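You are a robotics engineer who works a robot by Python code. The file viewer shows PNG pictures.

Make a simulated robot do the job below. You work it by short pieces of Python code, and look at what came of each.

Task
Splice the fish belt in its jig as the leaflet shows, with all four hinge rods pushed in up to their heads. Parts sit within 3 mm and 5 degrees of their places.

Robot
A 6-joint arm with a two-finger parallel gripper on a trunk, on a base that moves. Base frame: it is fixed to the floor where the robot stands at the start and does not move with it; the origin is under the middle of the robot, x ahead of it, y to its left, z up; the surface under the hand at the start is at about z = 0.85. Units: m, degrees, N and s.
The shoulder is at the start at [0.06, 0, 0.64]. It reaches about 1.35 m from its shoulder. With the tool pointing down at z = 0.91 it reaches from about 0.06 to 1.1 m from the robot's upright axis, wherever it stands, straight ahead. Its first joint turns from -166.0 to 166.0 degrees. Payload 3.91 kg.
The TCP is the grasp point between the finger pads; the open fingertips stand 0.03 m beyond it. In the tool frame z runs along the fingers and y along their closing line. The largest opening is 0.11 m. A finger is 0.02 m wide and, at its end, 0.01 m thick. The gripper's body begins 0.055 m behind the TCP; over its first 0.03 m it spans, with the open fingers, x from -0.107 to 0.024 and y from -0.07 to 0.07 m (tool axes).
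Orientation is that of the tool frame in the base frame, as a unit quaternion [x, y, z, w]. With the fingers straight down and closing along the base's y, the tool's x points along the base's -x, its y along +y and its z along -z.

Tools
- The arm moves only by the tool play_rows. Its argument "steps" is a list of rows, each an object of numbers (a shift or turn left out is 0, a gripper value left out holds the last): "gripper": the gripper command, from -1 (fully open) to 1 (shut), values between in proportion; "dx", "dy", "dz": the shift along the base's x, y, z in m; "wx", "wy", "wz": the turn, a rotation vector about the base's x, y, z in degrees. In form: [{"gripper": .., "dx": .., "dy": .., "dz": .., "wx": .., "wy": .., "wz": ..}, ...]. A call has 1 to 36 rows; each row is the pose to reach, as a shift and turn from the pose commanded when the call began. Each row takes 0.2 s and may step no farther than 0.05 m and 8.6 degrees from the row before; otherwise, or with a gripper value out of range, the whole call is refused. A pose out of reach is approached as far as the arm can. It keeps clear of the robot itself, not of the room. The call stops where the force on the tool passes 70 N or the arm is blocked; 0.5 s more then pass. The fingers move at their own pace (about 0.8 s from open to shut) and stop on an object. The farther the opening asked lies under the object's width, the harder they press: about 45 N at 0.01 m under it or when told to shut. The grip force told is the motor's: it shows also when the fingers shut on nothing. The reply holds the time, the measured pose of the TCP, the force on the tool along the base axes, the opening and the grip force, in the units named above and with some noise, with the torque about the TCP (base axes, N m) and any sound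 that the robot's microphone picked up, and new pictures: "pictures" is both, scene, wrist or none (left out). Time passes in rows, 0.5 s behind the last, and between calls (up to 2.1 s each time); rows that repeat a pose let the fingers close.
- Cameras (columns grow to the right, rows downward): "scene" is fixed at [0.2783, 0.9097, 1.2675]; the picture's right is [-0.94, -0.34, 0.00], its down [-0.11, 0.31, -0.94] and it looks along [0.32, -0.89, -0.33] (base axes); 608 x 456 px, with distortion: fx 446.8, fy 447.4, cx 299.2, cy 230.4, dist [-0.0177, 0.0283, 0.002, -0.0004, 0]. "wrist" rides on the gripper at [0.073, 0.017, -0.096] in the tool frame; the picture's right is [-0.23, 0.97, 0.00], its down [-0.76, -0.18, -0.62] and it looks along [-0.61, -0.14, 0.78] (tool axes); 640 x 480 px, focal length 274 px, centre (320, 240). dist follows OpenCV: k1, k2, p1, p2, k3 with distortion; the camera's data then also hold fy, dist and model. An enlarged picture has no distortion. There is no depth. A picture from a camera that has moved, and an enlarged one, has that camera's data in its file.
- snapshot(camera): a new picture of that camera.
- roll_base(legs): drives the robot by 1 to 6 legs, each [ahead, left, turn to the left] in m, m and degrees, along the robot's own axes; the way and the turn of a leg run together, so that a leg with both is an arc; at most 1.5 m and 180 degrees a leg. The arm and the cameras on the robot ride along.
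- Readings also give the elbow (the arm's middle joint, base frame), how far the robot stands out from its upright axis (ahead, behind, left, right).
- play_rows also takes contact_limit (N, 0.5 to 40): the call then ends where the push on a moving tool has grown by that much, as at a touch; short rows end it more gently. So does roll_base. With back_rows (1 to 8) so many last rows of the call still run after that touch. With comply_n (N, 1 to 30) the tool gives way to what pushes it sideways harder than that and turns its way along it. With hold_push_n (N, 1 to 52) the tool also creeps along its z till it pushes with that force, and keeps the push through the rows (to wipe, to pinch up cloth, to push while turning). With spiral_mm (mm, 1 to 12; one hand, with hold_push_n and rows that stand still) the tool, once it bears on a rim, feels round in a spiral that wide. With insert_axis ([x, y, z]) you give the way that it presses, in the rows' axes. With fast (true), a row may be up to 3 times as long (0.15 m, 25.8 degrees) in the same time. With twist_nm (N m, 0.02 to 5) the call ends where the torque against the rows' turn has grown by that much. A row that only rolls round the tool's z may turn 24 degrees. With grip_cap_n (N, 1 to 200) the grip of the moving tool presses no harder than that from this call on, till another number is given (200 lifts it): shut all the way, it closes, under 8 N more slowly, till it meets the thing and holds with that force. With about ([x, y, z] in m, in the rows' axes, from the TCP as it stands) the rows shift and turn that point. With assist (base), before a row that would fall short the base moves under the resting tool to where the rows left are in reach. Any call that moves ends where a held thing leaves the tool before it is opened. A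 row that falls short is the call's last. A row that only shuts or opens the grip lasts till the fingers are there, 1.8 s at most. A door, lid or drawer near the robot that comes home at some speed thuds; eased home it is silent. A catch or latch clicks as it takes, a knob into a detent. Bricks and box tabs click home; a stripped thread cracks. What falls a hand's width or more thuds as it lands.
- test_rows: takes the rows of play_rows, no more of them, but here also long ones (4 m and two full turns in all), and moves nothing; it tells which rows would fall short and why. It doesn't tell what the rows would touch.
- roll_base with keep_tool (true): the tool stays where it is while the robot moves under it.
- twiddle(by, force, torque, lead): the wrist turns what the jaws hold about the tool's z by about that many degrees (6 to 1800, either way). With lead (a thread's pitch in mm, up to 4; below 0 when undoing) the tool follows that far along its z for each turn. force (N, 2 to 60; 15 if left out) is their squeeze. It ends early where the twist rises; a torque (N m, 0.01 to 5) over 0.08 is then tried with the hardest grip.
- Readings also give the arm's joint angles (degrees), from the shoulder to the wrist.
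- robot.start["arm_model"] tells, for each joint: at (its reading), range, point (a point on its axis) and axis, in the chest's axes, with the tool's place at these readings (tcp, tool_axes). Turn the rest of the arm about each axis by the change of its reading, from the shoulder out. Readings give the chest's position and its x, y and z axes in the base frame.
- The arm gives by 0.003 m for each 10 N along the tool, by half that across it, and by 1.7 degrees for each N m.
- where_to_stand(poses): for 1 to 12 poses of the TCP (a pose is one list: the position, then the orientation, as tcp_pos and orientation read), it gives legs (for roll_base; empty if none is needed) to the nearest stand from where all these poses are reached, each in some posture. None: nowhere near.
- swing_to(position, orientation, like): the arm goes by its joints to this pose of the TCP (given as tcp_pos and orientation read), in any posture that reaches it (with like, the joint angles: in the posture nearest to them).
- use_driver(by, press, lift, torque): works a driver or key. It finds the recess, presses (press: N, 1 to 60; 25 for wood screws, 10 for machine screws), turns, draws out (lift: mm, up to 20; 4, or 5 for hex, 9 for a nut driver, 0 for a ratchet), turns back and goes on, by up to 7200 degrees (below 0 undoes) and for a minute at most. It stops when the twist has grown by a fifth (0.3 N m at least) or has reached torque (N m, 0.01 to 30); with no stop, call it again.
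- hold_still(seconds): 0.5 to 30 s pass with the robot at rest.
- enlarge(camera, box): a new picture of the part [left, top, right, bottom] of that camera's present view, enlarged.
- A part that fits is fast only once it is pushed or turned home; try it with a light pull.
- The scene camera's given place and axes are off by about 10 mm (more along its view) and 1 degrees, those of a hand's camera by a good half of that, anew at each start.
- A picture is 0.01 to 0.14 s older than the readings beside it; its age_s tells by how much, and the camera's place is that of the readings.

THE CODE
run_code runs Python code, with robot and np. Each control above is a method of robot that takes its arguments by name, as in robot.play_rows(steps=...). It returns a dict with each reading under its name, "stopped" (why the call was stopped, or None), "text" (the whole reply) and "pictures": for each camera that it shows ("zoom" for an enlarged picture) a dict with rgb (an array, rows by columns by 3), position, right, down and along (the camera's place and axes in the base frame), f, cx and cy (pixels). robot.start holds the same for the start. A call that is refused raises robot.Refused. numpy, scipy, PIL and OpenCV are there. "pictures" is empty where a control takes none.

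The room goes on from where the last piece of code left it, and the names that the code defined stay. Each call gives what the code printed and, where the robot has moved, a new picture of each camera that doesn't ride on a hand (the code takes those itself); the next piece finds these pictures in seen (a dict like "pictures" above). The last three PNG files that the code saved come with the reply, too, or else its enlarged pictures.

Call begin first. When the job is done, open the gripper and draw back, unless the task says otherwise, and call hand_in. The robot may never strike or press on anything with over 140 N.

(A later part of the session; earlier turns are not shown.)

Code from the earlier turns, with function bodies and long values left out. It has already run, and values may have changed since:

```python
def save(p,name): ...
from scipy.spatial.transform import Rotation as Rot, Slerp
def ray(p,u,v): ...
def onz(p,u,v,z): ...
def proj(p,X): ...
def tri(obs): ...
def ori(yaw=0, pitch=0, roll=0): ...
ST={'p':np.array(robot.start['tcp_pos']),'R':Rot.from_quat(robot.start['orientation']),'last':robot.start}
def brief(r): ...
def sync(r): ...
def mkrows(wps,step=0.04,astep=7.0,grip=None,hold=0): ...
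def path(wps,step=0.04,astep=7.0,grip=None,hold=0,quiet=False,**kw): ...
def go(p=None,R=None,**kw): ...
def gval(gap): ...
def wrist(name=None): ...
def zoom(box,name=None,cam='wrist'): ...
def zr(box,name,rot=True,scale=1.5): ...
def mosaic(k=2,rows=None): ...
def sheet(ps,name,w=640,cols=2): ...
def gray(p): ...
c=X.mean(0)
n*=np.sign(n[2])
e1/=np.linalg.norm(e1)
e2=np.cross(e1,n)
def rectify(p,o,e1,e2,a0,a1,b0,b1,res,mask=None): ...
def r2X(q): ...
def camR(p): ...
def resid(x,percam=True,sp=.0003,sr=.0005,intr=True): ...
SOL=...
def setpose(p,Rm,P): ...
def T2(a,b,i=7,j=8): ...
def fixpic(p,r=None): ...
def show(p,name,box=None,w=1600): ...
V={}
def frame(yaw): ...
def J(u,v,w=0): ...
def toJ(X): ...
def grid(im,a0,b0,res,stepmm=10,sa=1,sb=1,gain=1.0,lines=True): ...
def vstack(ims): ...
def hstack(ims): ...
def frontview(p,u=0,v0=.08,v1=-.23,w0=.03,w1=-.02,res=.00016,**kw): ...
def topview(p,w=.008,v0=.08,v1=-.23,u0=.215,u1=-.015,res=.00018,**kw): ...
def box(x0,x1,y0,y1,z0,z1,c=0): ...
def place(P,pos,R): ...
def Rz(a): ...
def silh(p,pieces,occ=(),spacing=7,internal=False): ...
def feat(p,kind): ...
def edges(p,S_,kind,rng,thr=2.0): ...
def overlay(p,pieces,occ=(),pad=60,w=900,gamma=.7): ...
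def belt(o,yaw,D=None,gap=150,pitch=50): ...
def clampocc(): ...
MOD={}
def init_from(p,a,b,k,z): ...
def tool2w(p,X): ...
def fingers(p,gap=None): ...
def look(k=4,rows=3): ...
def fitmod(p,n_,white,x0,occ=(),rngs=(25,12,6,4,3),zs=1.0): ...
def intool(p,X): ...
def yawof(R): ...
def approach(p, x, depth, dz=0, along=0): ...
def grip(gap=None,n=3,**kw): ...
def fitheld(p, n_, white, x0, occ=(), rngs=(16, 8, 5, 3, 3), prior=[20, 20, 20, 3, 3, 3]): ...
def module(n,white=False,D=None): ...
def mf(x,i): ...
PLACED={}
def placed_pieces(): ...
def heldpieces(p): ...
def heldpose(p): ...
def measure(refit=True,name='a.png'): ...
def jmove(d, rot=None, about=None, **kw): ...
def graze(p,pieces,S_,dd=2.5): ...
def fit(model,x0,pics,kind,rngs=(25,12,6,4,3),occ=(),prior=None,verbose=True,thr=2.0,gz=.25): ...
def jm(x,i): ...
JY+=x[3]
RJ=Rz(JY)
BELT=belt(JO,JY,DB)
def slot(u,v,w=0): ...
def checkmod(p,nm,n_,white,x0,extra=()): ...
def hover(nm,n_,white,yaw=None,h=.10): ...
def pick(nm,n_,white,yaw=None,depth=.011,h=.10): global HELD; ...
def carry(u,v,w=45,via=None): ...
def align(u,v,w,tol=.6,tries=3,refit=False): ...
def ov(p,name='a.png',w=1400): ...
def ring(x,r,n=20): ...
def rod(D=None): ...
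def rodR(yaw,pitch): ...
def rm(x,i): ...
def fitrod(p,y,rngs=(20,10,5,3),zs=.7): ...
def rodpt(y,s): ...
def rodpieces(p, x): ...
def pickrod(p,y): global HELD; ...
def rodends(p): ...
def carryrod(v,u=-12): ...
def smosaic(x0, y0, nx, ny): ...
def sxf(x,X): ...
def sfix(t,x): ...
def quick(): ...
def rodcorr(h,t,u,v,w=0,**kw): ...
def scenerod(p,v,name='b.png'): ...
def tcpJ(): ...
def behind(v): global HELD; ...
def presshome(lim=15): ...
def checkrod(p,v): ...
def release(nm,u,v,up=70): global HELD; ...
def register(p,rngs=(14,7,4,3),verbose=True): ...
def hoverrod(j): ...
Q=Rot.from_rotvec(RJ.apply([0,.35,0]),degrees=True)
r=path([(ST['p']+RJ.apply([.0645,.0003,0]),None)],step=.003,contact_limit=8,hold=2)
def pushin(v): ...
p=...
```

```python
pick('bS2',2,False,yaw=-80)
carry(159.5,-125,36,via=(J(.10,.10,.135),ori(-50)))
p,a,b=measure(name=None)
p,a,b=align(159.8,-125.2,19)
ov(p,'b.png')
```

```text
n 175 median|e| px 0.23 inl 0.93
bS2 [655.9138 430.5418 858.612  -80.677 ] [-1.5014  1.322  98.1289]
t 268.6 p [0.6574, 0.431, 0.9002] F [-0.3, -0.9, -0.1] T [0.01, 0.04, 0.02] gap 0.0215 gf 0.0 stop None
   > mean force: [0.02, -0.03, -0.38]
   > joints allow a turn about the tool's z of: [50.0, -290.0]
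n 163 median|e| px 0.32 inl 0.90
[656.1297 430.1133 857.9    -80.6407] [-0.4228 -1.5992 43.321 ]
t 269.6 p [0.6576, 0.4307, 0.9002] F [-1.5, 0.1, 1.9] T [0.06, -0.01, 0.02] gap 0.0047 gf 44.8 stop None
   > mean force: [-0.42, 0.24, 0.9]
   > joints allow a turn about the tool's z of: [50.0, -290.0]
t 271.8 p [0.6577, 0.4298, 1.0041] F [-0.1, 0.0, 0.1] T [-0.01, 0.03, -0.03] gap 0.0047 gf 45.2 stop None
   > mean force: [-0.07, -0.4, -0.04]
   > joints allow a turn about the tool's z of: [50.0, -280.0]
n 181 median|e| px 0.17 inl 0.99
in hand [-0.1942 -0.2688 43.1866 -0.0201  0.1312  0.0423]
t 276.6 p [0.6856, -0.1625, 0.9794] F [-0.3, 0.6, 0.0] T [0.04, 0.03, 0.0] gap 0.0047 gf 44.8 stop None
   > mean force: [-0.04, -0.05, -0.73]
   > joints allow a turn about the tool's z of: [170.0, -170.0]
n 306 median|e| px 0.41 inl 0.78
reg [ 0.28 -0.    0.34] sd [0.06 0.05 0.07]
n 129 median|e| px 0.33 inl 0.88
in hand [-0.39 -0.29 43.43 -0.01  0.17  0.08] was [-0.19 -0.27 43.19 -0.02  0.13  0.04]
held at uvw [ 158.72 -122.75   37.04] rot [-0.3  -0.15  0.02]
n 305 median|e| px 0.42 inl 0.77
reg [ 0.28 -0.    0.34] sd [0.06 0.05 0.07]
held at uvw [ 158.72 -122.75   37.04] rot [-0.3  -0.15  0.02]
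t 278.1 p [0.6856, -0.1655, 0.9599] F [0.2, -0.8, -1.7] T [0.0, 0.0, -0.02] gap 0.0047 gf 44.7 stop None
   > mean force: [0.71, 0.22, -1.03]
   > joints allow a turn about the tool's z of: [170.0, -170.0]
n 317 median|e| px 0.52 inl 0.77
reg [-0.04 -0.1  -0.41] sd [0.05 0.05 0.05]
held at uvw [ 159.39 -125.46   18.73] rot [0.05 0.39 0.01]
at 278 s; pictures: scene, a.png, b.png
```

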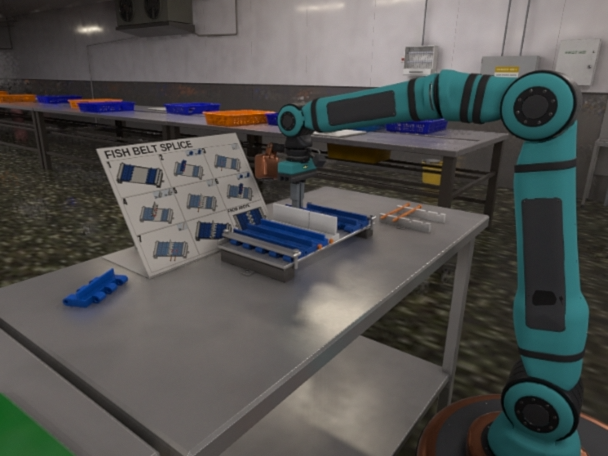

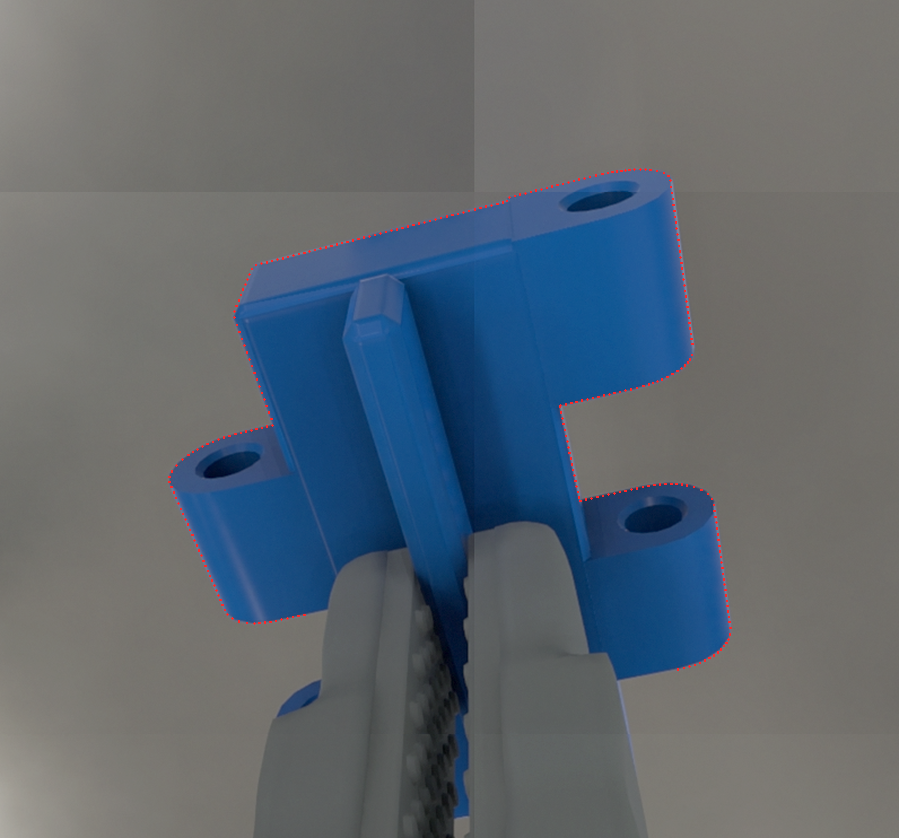

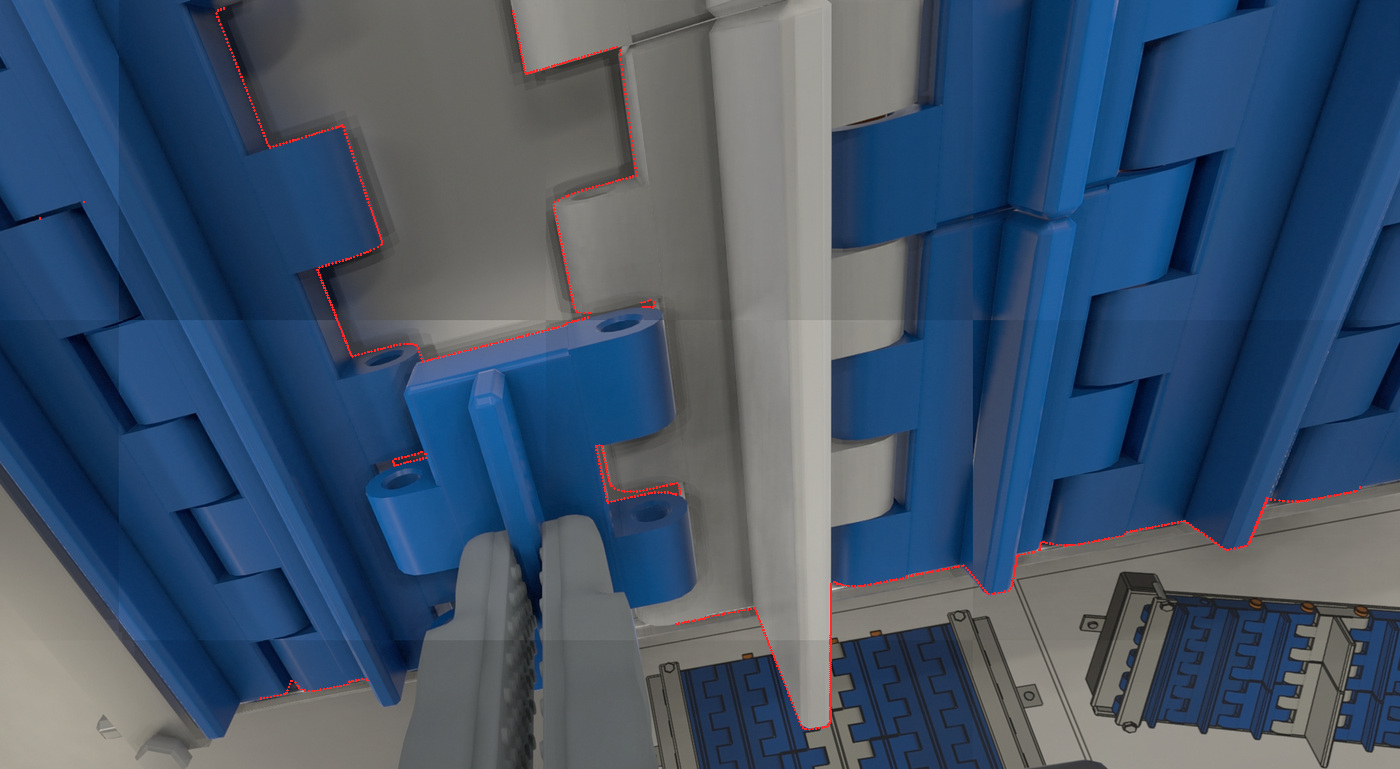

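```python
r=path([(ST['p']+RJ.apply([.0002,.0002,-.002]),None),(ST['p']+RJ.apply([.0002,.0002,-.0205]),None)],step=.002,contact_limit=5,hold=2)
p,a,b=measure(refit=False,name=None);ov(p)
```

```text
t 280.2 p [0.6858, -0.1661, 0.954] F [-0.2, 3.0, -0.9] T [0.14, -0.04, -0.03] gap 0.0047 gf 44.9 stop stopped in row 8: the force on the tool changed by as much as was asked; the commanded pose now lies on the row's line, as far along as the tool got
   > joints allow a turn about the tool's z of: [170.0, -170.0]
   > stopped in row 8: the force on the tool changed by as much as was asked; the commanded pose now lies on the row's line, as far along as the tool got
n 312 median|e| px 0.41 inl 0.74
reg [0.32 0.44 0.7 ] sd [0.05 0.04 0.05]
held at uvw [ 159.88 -125.76   11.37] rot [0.43 0.23 0.1 ]
at 280 s; pictures: scene, a.png
```

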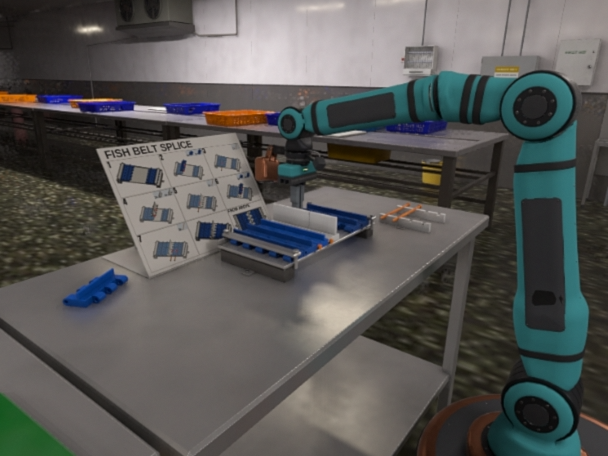

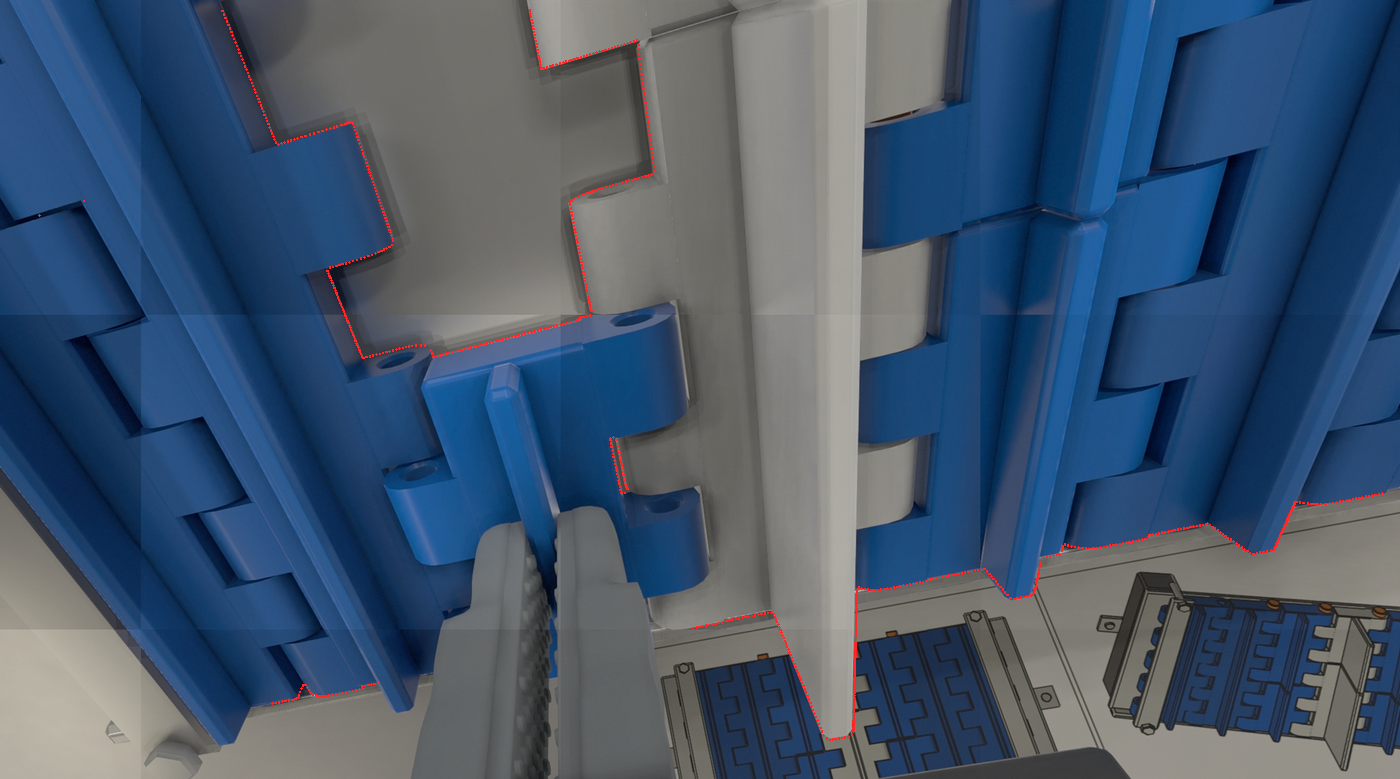

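```python
r=path([(ST['p']+RJ.apply([0,.0011,.0002]),None),(ST['p']+RJ.apply([0,.0011,-.013]),None)],step=.0015,contact_limit=6,hold=2)
p,a,b=measure(refit=False,name=None);ov(p)
```

```text
t 282.8 p [0.686, -0.1671, 0.9421] F [-0.9, 1.2, 3.2] T [-0.03, -0.09, -0.01] gap 0.0047 gf 45.0 stop None
   > mean force: [-0.51, 1.14, 3.0]
   > joints allow a turn about the tool's z of: [170.0, -170.0]
n 345 median|e| px 0.53 inl 0.70
reg [ 0.03 -0.43  0.32] sd [0.05 0.04 0.04]
held at uvw [ 160.66 -125.32   -0.08] rot [0.11 0.04 0.2 ]
at 283 s; pictures: scene, a.png
```

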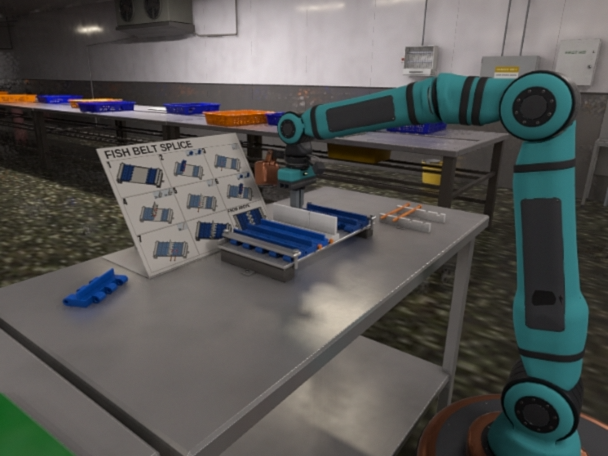

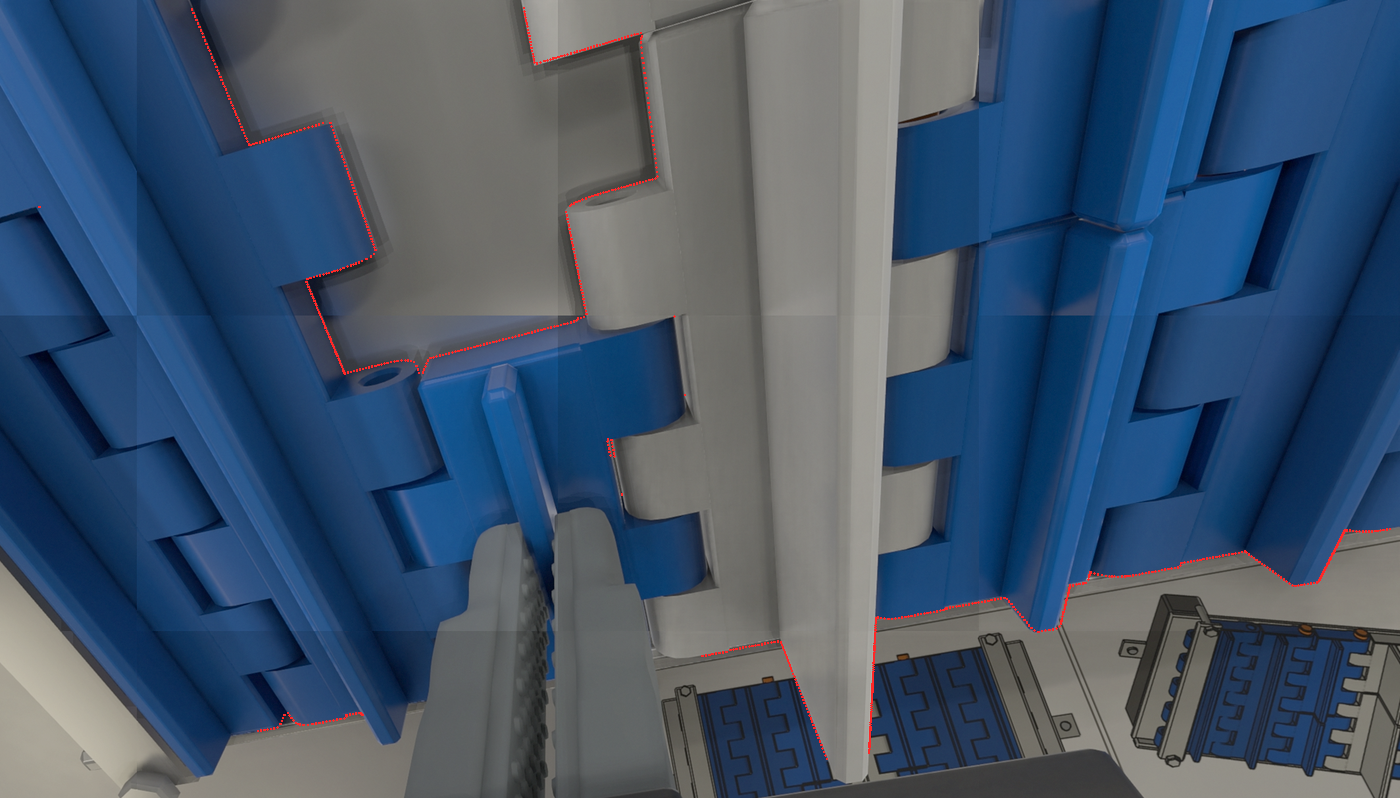

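```python
grip(.016);HELD=None
jmove([0,0,30],step=.006,quiet=True);jmove([0,0,55],hold=2)
PLACED['bS2']=place(module(2),J(.1606,-.1253),RJ)
def onleaf(p,u,v):
    o,d=ray(p,u,v);nn=n+SOL[10]*e1+SOL[11]*e2;cc=c+SOL[12]*n
    return o+d*((cc-o)@nn)/(d@nn)
print(c,n)
b3=V['blue3']
LA=onleaf(b3,758*1.6,554*1.6);LB=onleaf(b3,835*1.6,780*1.6);print(LA,LB,onz(b3,912*1.6,712*1.6,.851))
LT=LA+(LB-LA)*(1.12-LA[2])/(LB[2]-LA[2]);print(LT)
m=MOD['bL2'];cm=m[:3]/1000
for yaw in (m[3],m[3]+180):
    for zt in (.90,.96,1.0):
        print(round(yaw),zt,[(ori(yaw).inv().apply(LA+(LT-LA)*s-[cm[0],cm[1],zt])*1000).round(0).tolist() for s in (.4,.6,.8,1)])
z=zoom([290,205,391,281],'b.png',cam='scene');z=zoom([230,60,370,165],'a.png',cam='scene')
```

```text
t 283.8 p [0.6866, -0.1658, 0.9412] F [-0.3, 0.6, -0.2] T [0.01, 0.0, -0.01] gap 0.0159 gf 0.1 stop None
   > mean force: [-0.19, 0.23, 0.46]
   > joints allow a turn about the tool's z of: [170.0, -170.0]
t 286.0 p [0.6859, -0.1658, 1.0253] F [0.7, 0.1, 0.3] T [-0.01, -0.02, 0.01] gap 0.0159 gf 0.1 stop None
   > mean force: [-0.81, 0.37, 0.98]
   > joints allow a turn about the tool's z of: [170.0, -170.0]
[ 0.8722 -0.0441  0.935 ] [-0.828   0.2569  0.4984]
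[0.8796 0.2105 0.855 ] [0.9522 0.189  0.9857] [1.0644 0.1551 0.851 ]
[1.0268 0.167  1.12  ]
-80 0.9 [[-110.0, -14.0, -61.0], [-124.0, 13.0, -114.0], [-138.0, 41.0, -167.0], [-151.0, 68.0, -220.0]]
-80 0.96 [[-110.0, -14.0, -1.0], [-124.0, 13.0, -54.0], [-138.0, 41.0, -107.0], [-151.0, 68.0, -160.0]]
-80 1.0 [[-110.0, -14.0, 39.0], [-124.0, 13.0, -14.0], [-138.0, 41.0, -67.0], [-151.0, 68.0, -120.0]]
100 0.9 [[110.0, 14.0, -61.0], [124.0, -13.0, -114.0], [138.0, -41.0, -167.0], [151.0, -68.0, -220.0]]
100 0.96 [[110.0, 14.0, -1.0], [124.0, -13.0, -54.0], [138.0, -41.0, -107.0], [151.0, -68.0, -160.0]]
100 1.0 [[110.0, 14.0, 39.0], [124.0, -13.0, -14.0], [138.0, -41.0, -67.0], [151.0, -68.0, -120.0]]
at 286 s; pictures: scene, b.png, a.png
```

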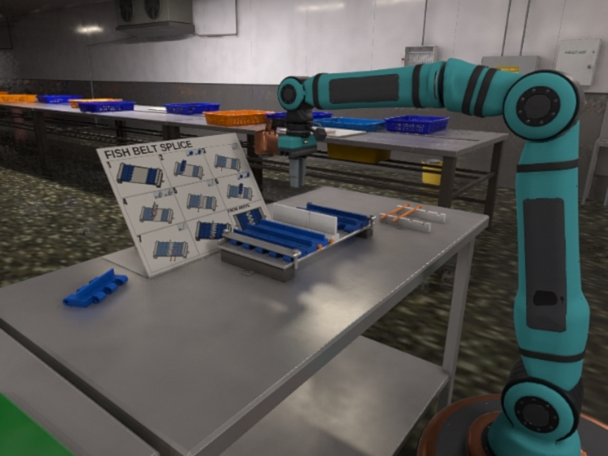

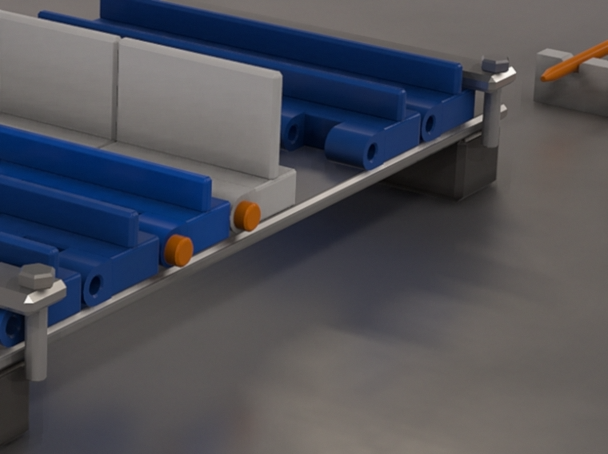

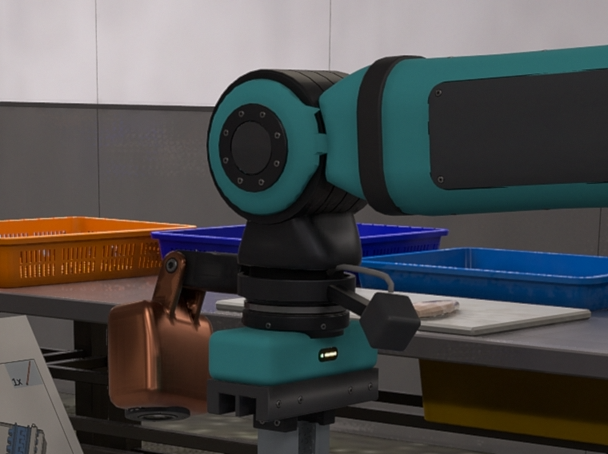

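```python
m=MOD['bL2'].copy();m[3]+=180;m[2]=858.5;al=.015
q=m[:3]/1000+al*Rz(m[3]).apply([1,0,0])
path([([.66,.10,1.06],ori(30)),([.72,.32,1.06],ori(m[3]))],grip=gval(.022),step=.045,astep=8)
rows,_,_=mkrows([([q[0],q[1],1.04],None),(q+[0,0,.04],None)]);print(robot.test_rows(steps=rows)['text'])
path([([q[0],q[1],1.04],None)],step=.03)
r=go(q+[0,0,.10],step=.01,contact_limit=6,hold=3)
p=look();x,Pn=fitmod(p,3,False,m);print(x,intool(p,x[:3]/1000)*1000)
overlay(p,Pn,fingers(p),pad=150).save('a.png');z=zoom([30,130,230,320],'b.png',cam='scene')
```

```text
t 290.3 p [0.7212, 0.3182, 1.0597] F [0.6, 0.0, 0.5] T [0.0, 0.0, -0.02] gap 0.0216 gf 0.0 stop None
   > joints allow a turn about the tool's z of: [240.0, -90.0]
every row is in reach
t 292.7 p [0.9316, 0.3192, 1.0372] F [0.1, -0.1, 0.0] T [0.01, -0.02, 0.02] gap 0.0216 gf 0.0 stop None
   > joints allow a turn about the tool's z of: [240.0, -80.0]
t 296.6 p [0.9301, 0.3166, 0.9578] F [-0.3, -0.1, 1.0] T [0.01, 0.0, 0.0] gap 0.0216 gf 0.1 stop None
   > mean force: [-0.31, 0.13, -0.32]
   > joints allow a turn about the tool's z of: [250.0, -90.0]
n 244 median|e| px 0.48 inl 0.89
[933.9689 303.2006 858.4317 100.3753] [14.4095 -0.8085 98.9178]
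at 297 s; pictures: scene, a.png, b.png
```

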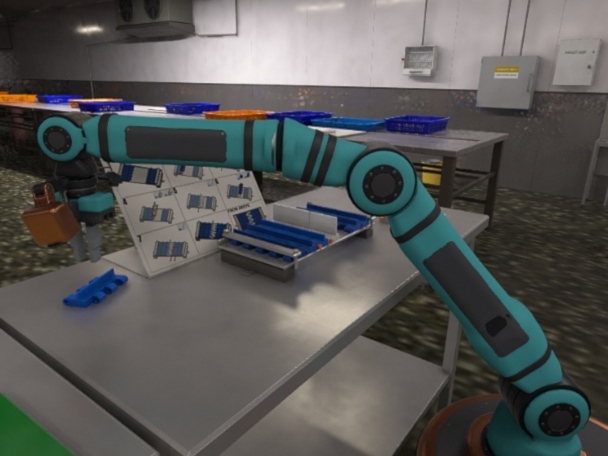

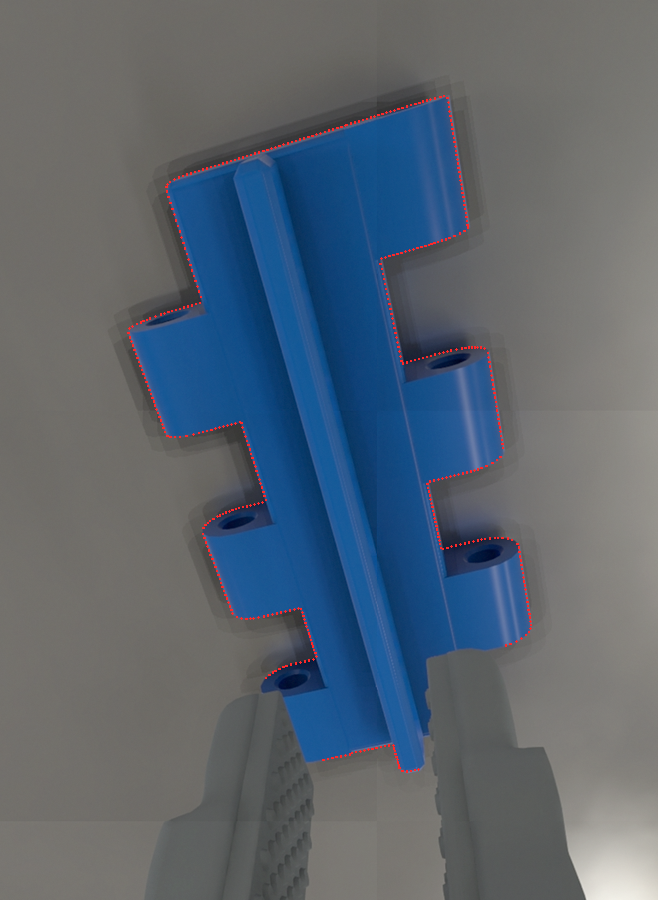

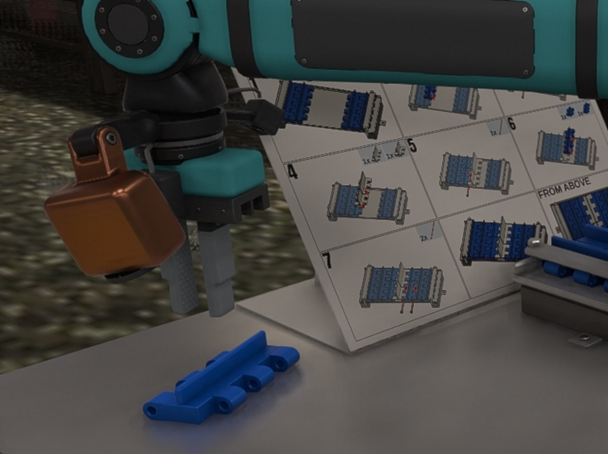

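```python
E1=toJ(onz(V['white1'],1400*4/3,32*4/3,.851));E2=toJ(onz(V['white1'],300*4/3,350*4/3,.851));print('table edge',E1,E2)
def armroom():
    el=toJ(np.array(ST['last']['elbow']));sh=toJ(np.array([.06,0,.64]));d=(el-sh)[[0,2]];d/=np.linalg.norm(d);e=(E1-sh)[[0,2]]
    print('elbow',ST['last']['elbow'],'axis to edge',e[0]*d[1]-e[1]*d[0])
armroom()
tp,tR=approach(p,x,.011,along=al)
go(tp+[0,0,.025],tR,step=.008,contact_limit=6);armroom()
z=zoom([380,200,608,400],'b.png',cam='scene')
```

```text
table edge [-0.1934  0.0788 -0.0475] [-0.1941 -0.3119 -0.0475]
elbow [0.4122, 0.1291, 1.1039] axis to edge 0.1314998751799053
t 298.4 p [0.9311, 0.3188, 0.9252] F [-0.3, -0.5, -0.7] T [0.02, 0.0, -0.01] gap 0.0216 gf 0.0 stop None
   > joints allow a turn about the tool's z of: [250.0, -90.0]
elbow [0.4107, 0.1276, 1.1026] axis to edge 0.13159045266342262
at 298 s; pictures: scene, b.png
```

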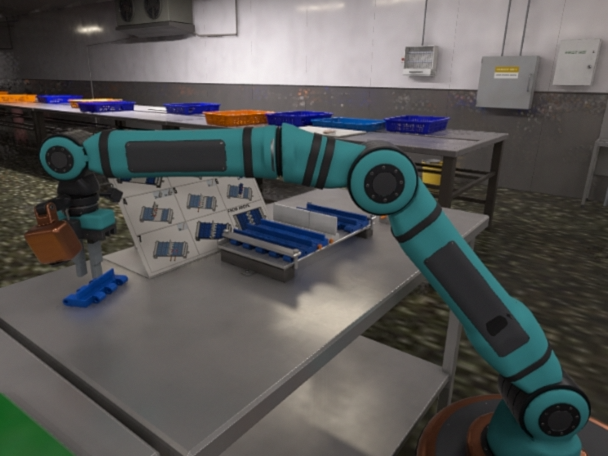

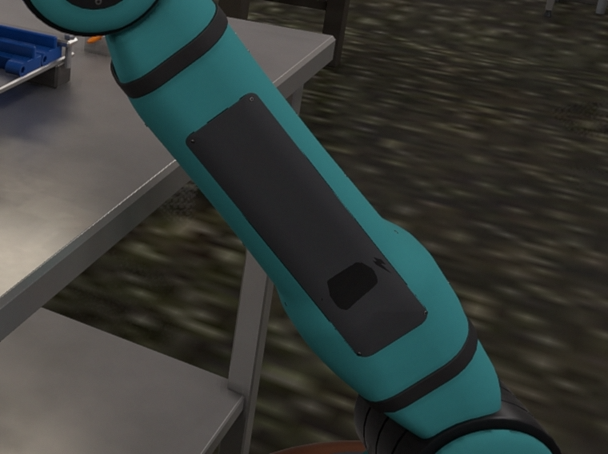

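```python
r=go(tp,step=.005,contact_limit=6,hold=2);assert not r['stopped']
p=look();x,Pn=fitmod(p,3,False,x);it=intool(p,x[:3]/1000)*1000;print(x,it)
if abs(it[1])>1 or it[2]>41.5:
    r=go(ST['p']+p['Rt'].apply([0,it[1]/1000,(it[2]-40.5)/1000]),hold=2,contact_limit=6,step=.002)
    p=look();x,Pn=fitmod(p,3,False,x);it=intool(p,x[:3]/1000)*1000;print(x,it)
assert abs(it[1])<2
r=grip();assert .003<r['finger_gap']<.007
go(ST['p']+[0,0,.012],step=.004,quiet=True)
path([(ST['p']+[-.01,.015,.09],None),([.76,.34,1.03],None)],step=.025,hold=2)
p=look();HX,Pn=fitheld(p,3,False,[it[0],-.2,it[2],0,0,0],prior=[5,5,5,.2,.5,.5]);print('in hand',HX)
HELD=dict(n=3,white=False,x=HX)
overlay(p,Pn,fingers(p),pad=150).save('a.png')
```

```text
t 299.9 p [0.9306, 0.3177, 0.8998] F [0.3, 0.2, -0.7] T [0.02, -0.01, -0.06] gap 0.0216 gf 0.1 stop None
   > mean force: [-0.58, -0.19, -0.27]
   > joints allow a turn about the tool's z of: [250.0, -90.0]
n 206 median|e| px 0.34 inl 0.81
[934.3468 303.2072 858.4704 100.4257] [15.7133 -0.751  41.1869]
t 301.1 p [0.9318, 0.3185, 0.8992] F [0.6, 0.0, -0.2] T [-0.03, 0.01, -0.02] gap 0.0051 gf 45.2 stop None
   > mean force: [-0.45, 0.02, 0.42]
   > joints allow a turn about the tool's z of: [250.0, -90.0]
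t 304.9 p [0.7616, 0.3404, 1.0269] F [-0.3, 0.0, -1.1] T [0.01, 0.02, 0.04] gap 0.0051 gf 44.5 stop None
   > mean force: [-0.19, 0.06, -1.29]
   > joints allow a turn about the tool's z of: [240.0, -90.0]
n 221 median|e| px 0.27 inl 0.99
in hand [15.7719 -0.2403 40.8353 -0.1071  0.0638  0.0349]
at 305 s; pictures: scene, a.png
```

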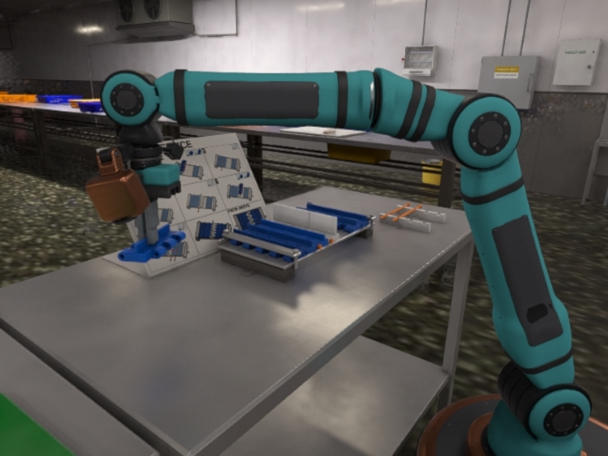

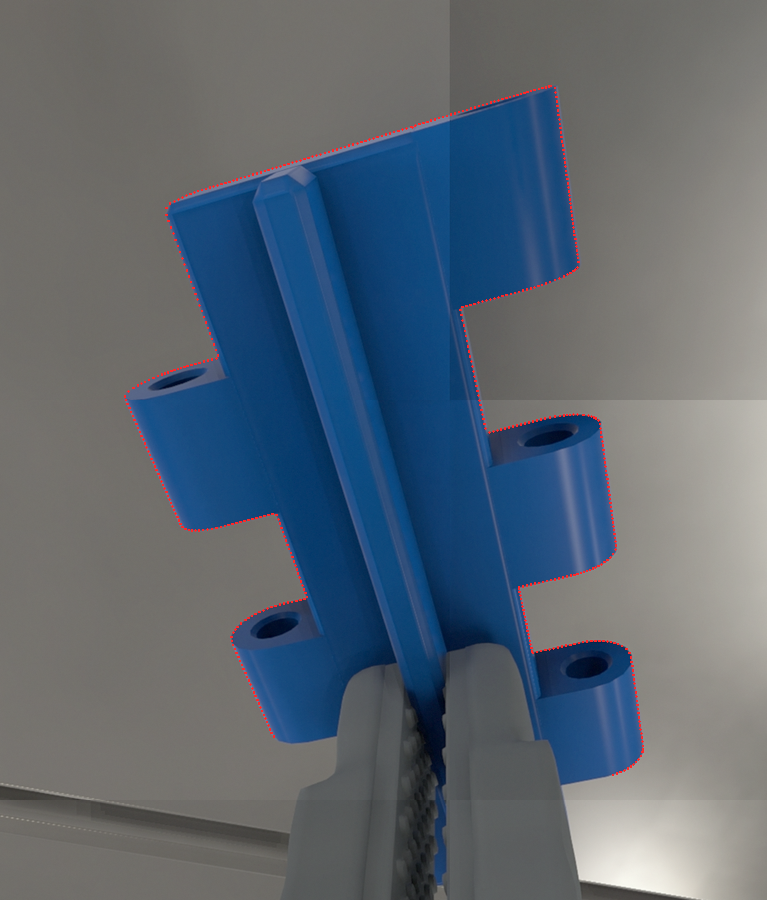

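```python
path([([.68,.28,1.04],ori(45)),([.64,.15,1.04],ori(JY))])
carry(58.5,-125,38)
p,a,b=measure(name=None)
jmove(np.array([59.5,-125,31])-a,-b,about=ST['R'].apply(HELD['x'][:3]/1000),hold=2,contact_limit=5)
p,a,b=align(60.4,-125,19,tol=.5)
ov(p)
```

```text
t 308.8 p [0.641, 0.149, 1.0382] F [-0.9, 0.5, -1.2] T [0.0, 0.0, 0.01] gap 0.0051 gf 45.0 stop None
   > joints allow a turn about the tool's z of: [140.0, -200.0]
t 312.4 p [0.606, -0.1449, 0.9746] F [0.2, 0.6, -0.1] T [0.0, 0.0, 0.03] gap 0.0051 gf 45.9 stop None
   > mean force: [-0.08, 0.11, -1.31]
   > joints allow a turn about the tool's z of: [170.0, -170.0]
n 170 median|e| px 0.49 inl 0.78
reg [-0.39 -0.46 -1.16] sd [0.05 0.09 0.11]
n 112 median|e| px 0.38 inl 0.97
in hand [15.74 -0.19 41.05 -0.1   0.09  0.17] was [15.77 -0.24 40.84 -0.11  0.06  0.03]
held at uvw [  60.65 -126.94   36.65] rot [-0.12  0.02 -0.14]
t 313.2 p [0.6057, -0.1417, 0.969] F [0.2, -0.1, -0.8] T [0.02, -0.02, -0.05] gap 0.0051 gf 45.0 stop None
   > mean force: [0.24, -0.23, -0.92]
   > joints allow a turn about the tool's z of: [170.0, -170.0]
n 41 median|e| px 0.33 inl 0.88
reg [ 0.26 -1.17 -0.29] sd [0.09 0.15 0.18]
held at uvw [  58.97 -124.63   29.6 ] rot [-0.08 -0.03 -0.19]
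t 314.4 p [0.6072, -0.1422, 0.9594] F [-0.8, -0.5, -0.6] T [0.01, 0.0, 0.0] gap 0.0051 gf 45.2 stop None
   > mean force: [0.01, -0.2, -1.22]
   > joints allow a turn about the tool's z of: [170.0, -170.0]
n 45 median|e| px 1.78 inl 0.42
reg [ 0.48 -0.37 -0.45] sd [0.09 0.2  0.23]
held at uvw [  60.5  -124.78   20.34] rot [-0.13 -0.12 -0.05]
at 314 s; pictures: scene, a.png
```

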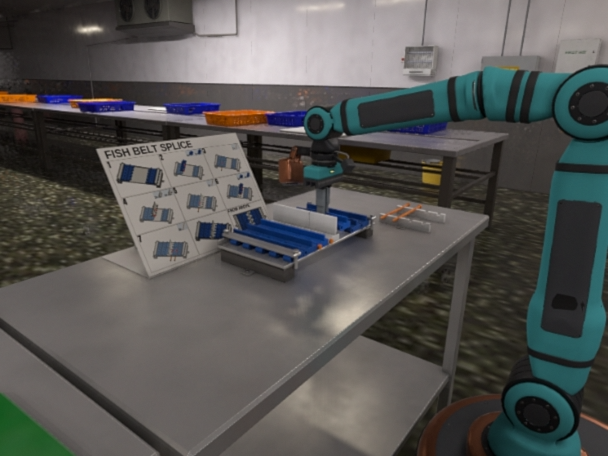

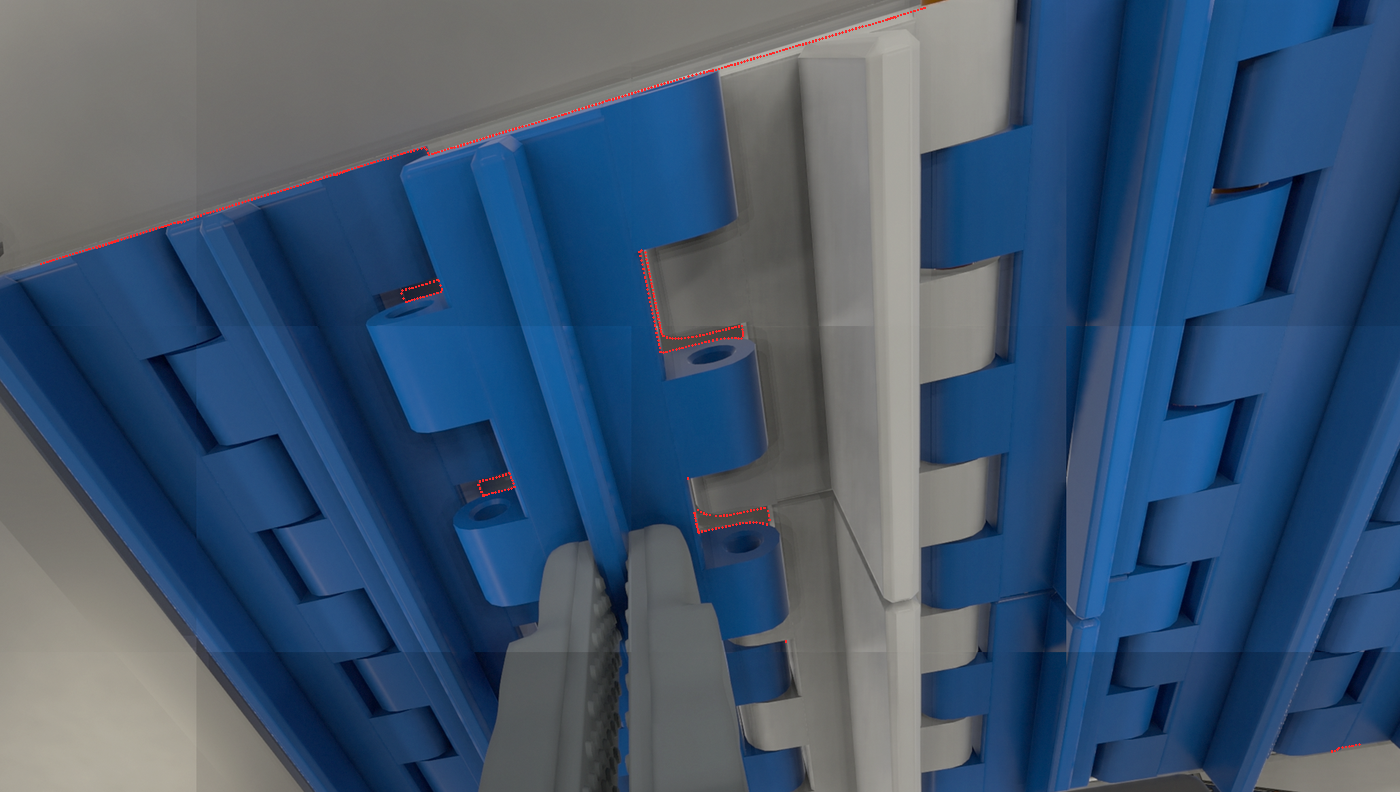

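```python
r=jmove([0,-.1,-22],step=.002,contact_limit=5,hold=2)
p,a,b=measure(refit=False,name=None);ov(p);z=zoom([290,205,391,281],'b.png',cam='scene')
```

```text
t 317.4 p [0.6072, -0.1429, 0.9402] F [0.0, -0.4, 2.1] T [0.09, 0.0, 0.0] gap 0.0051 gf 45.3 stop None
   > mean force: [0.08, 0.36, 1.71]
   > joints allow a turn about the tool's z of: [170.0, -170.0]
n 22 median|e| px 0.30 inl 0.95
reg [ 2.16 -0.26 -0.26] sd [0.16 0.46 0.17]
held at uvw [  59.39 -124.86    0.04] rot [ 0.08 -0.02 -0.06]
at 317 s; pictures: scene, a.png, b.png
```

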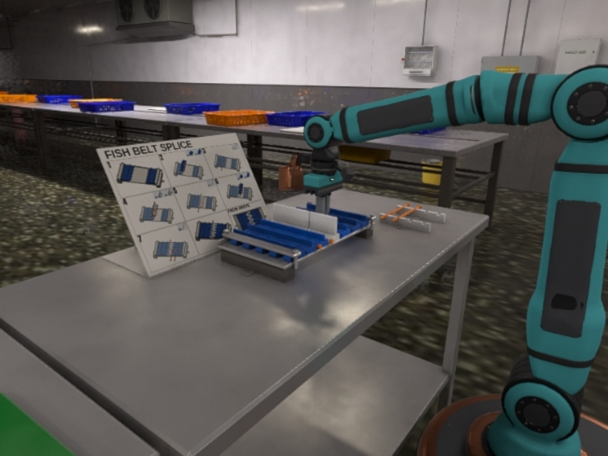

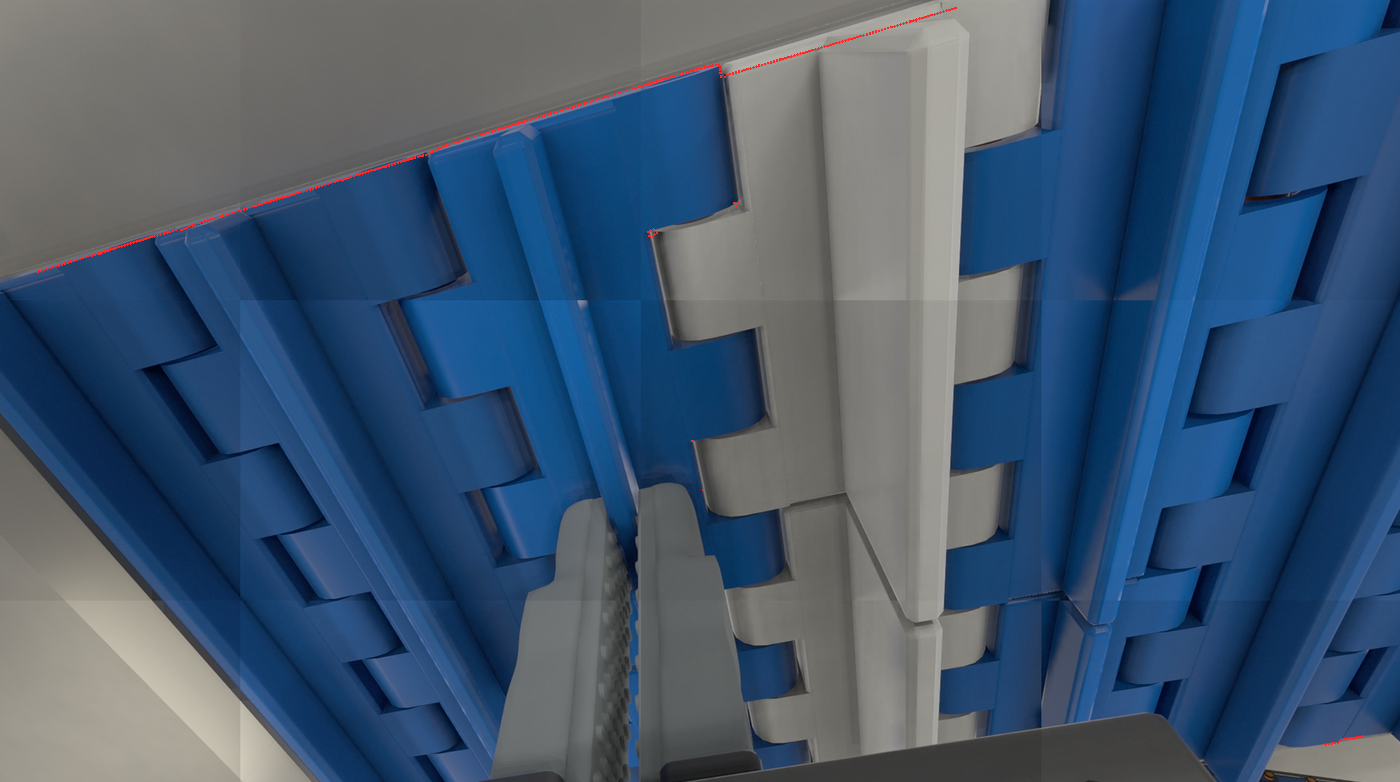

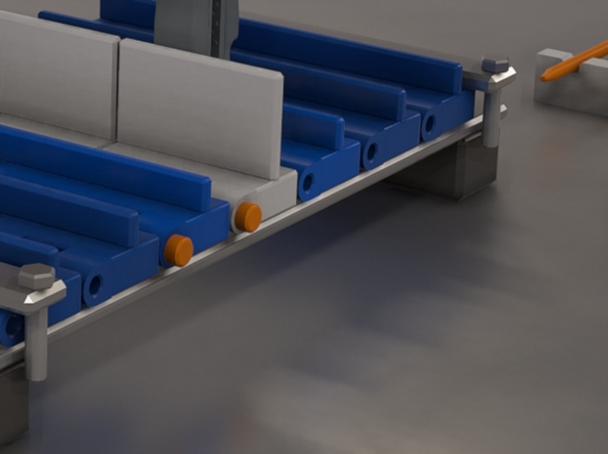

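```python
grip(.016);HELD=None
jmove([0,0,30],step=.006,quiet=True);jmove([0,0,55],hold=1)
PLACED['bL2']=place(module(3),J(.060,-.125),RJ)
go(J(-.05,-.10,.115),ori(JY,25),grip=gval(.11),hold=3)
FIXED=['bL1','bS1','bL2','bS2']
p=register(look());V['f2']=p
show(p,'a.png')
vstack([frontview(p,.0005,v0=.06,v1=-.21,res=.00015),frontview(p,-.005,v0=.06,v1=-.21,res=.00015)]).save('b.png')
```

```text
t 318.4 p [0.6066, -0.1413, 0.9382] F [-0.1, 0.1, 0.7] T [0.01, 0.0, 0.01] gap 0.0158 gf 0.0 stop None
   > mean force: [-0.09, -0.23, 0.4]
   > joints allow a turn about the tool's z of: [170.0, -170.0]
t 321.0 p [0.6071, -0.1432, 1.0211] F [0.7, -0.5, 0.5] T [-0.02, -0.03, -0.04] gap 0.0158 gf 0.1 stop None
   > joints allow a turn about the tool's z of: [170.0, -170.0]
t 322.5 p [0.4931, -0.0836, 1.0136] F [-0.1, 0.2, 0.3] T [-0.02, 0.01, -0.01] gap 0.1099 gf 0.0 stop None
   > mean force: [-0.03, 0.72, -0.43]
   > joints allow a turn about the tool's z of: [160.0, -180.0]
n 291 median|e| px 1.03 inl 0.55
reg [-0.2  -0.3   0.22] sd [0.16 0.15 0.19]
at 323 s; pictures: scene, a.png, b.png
```

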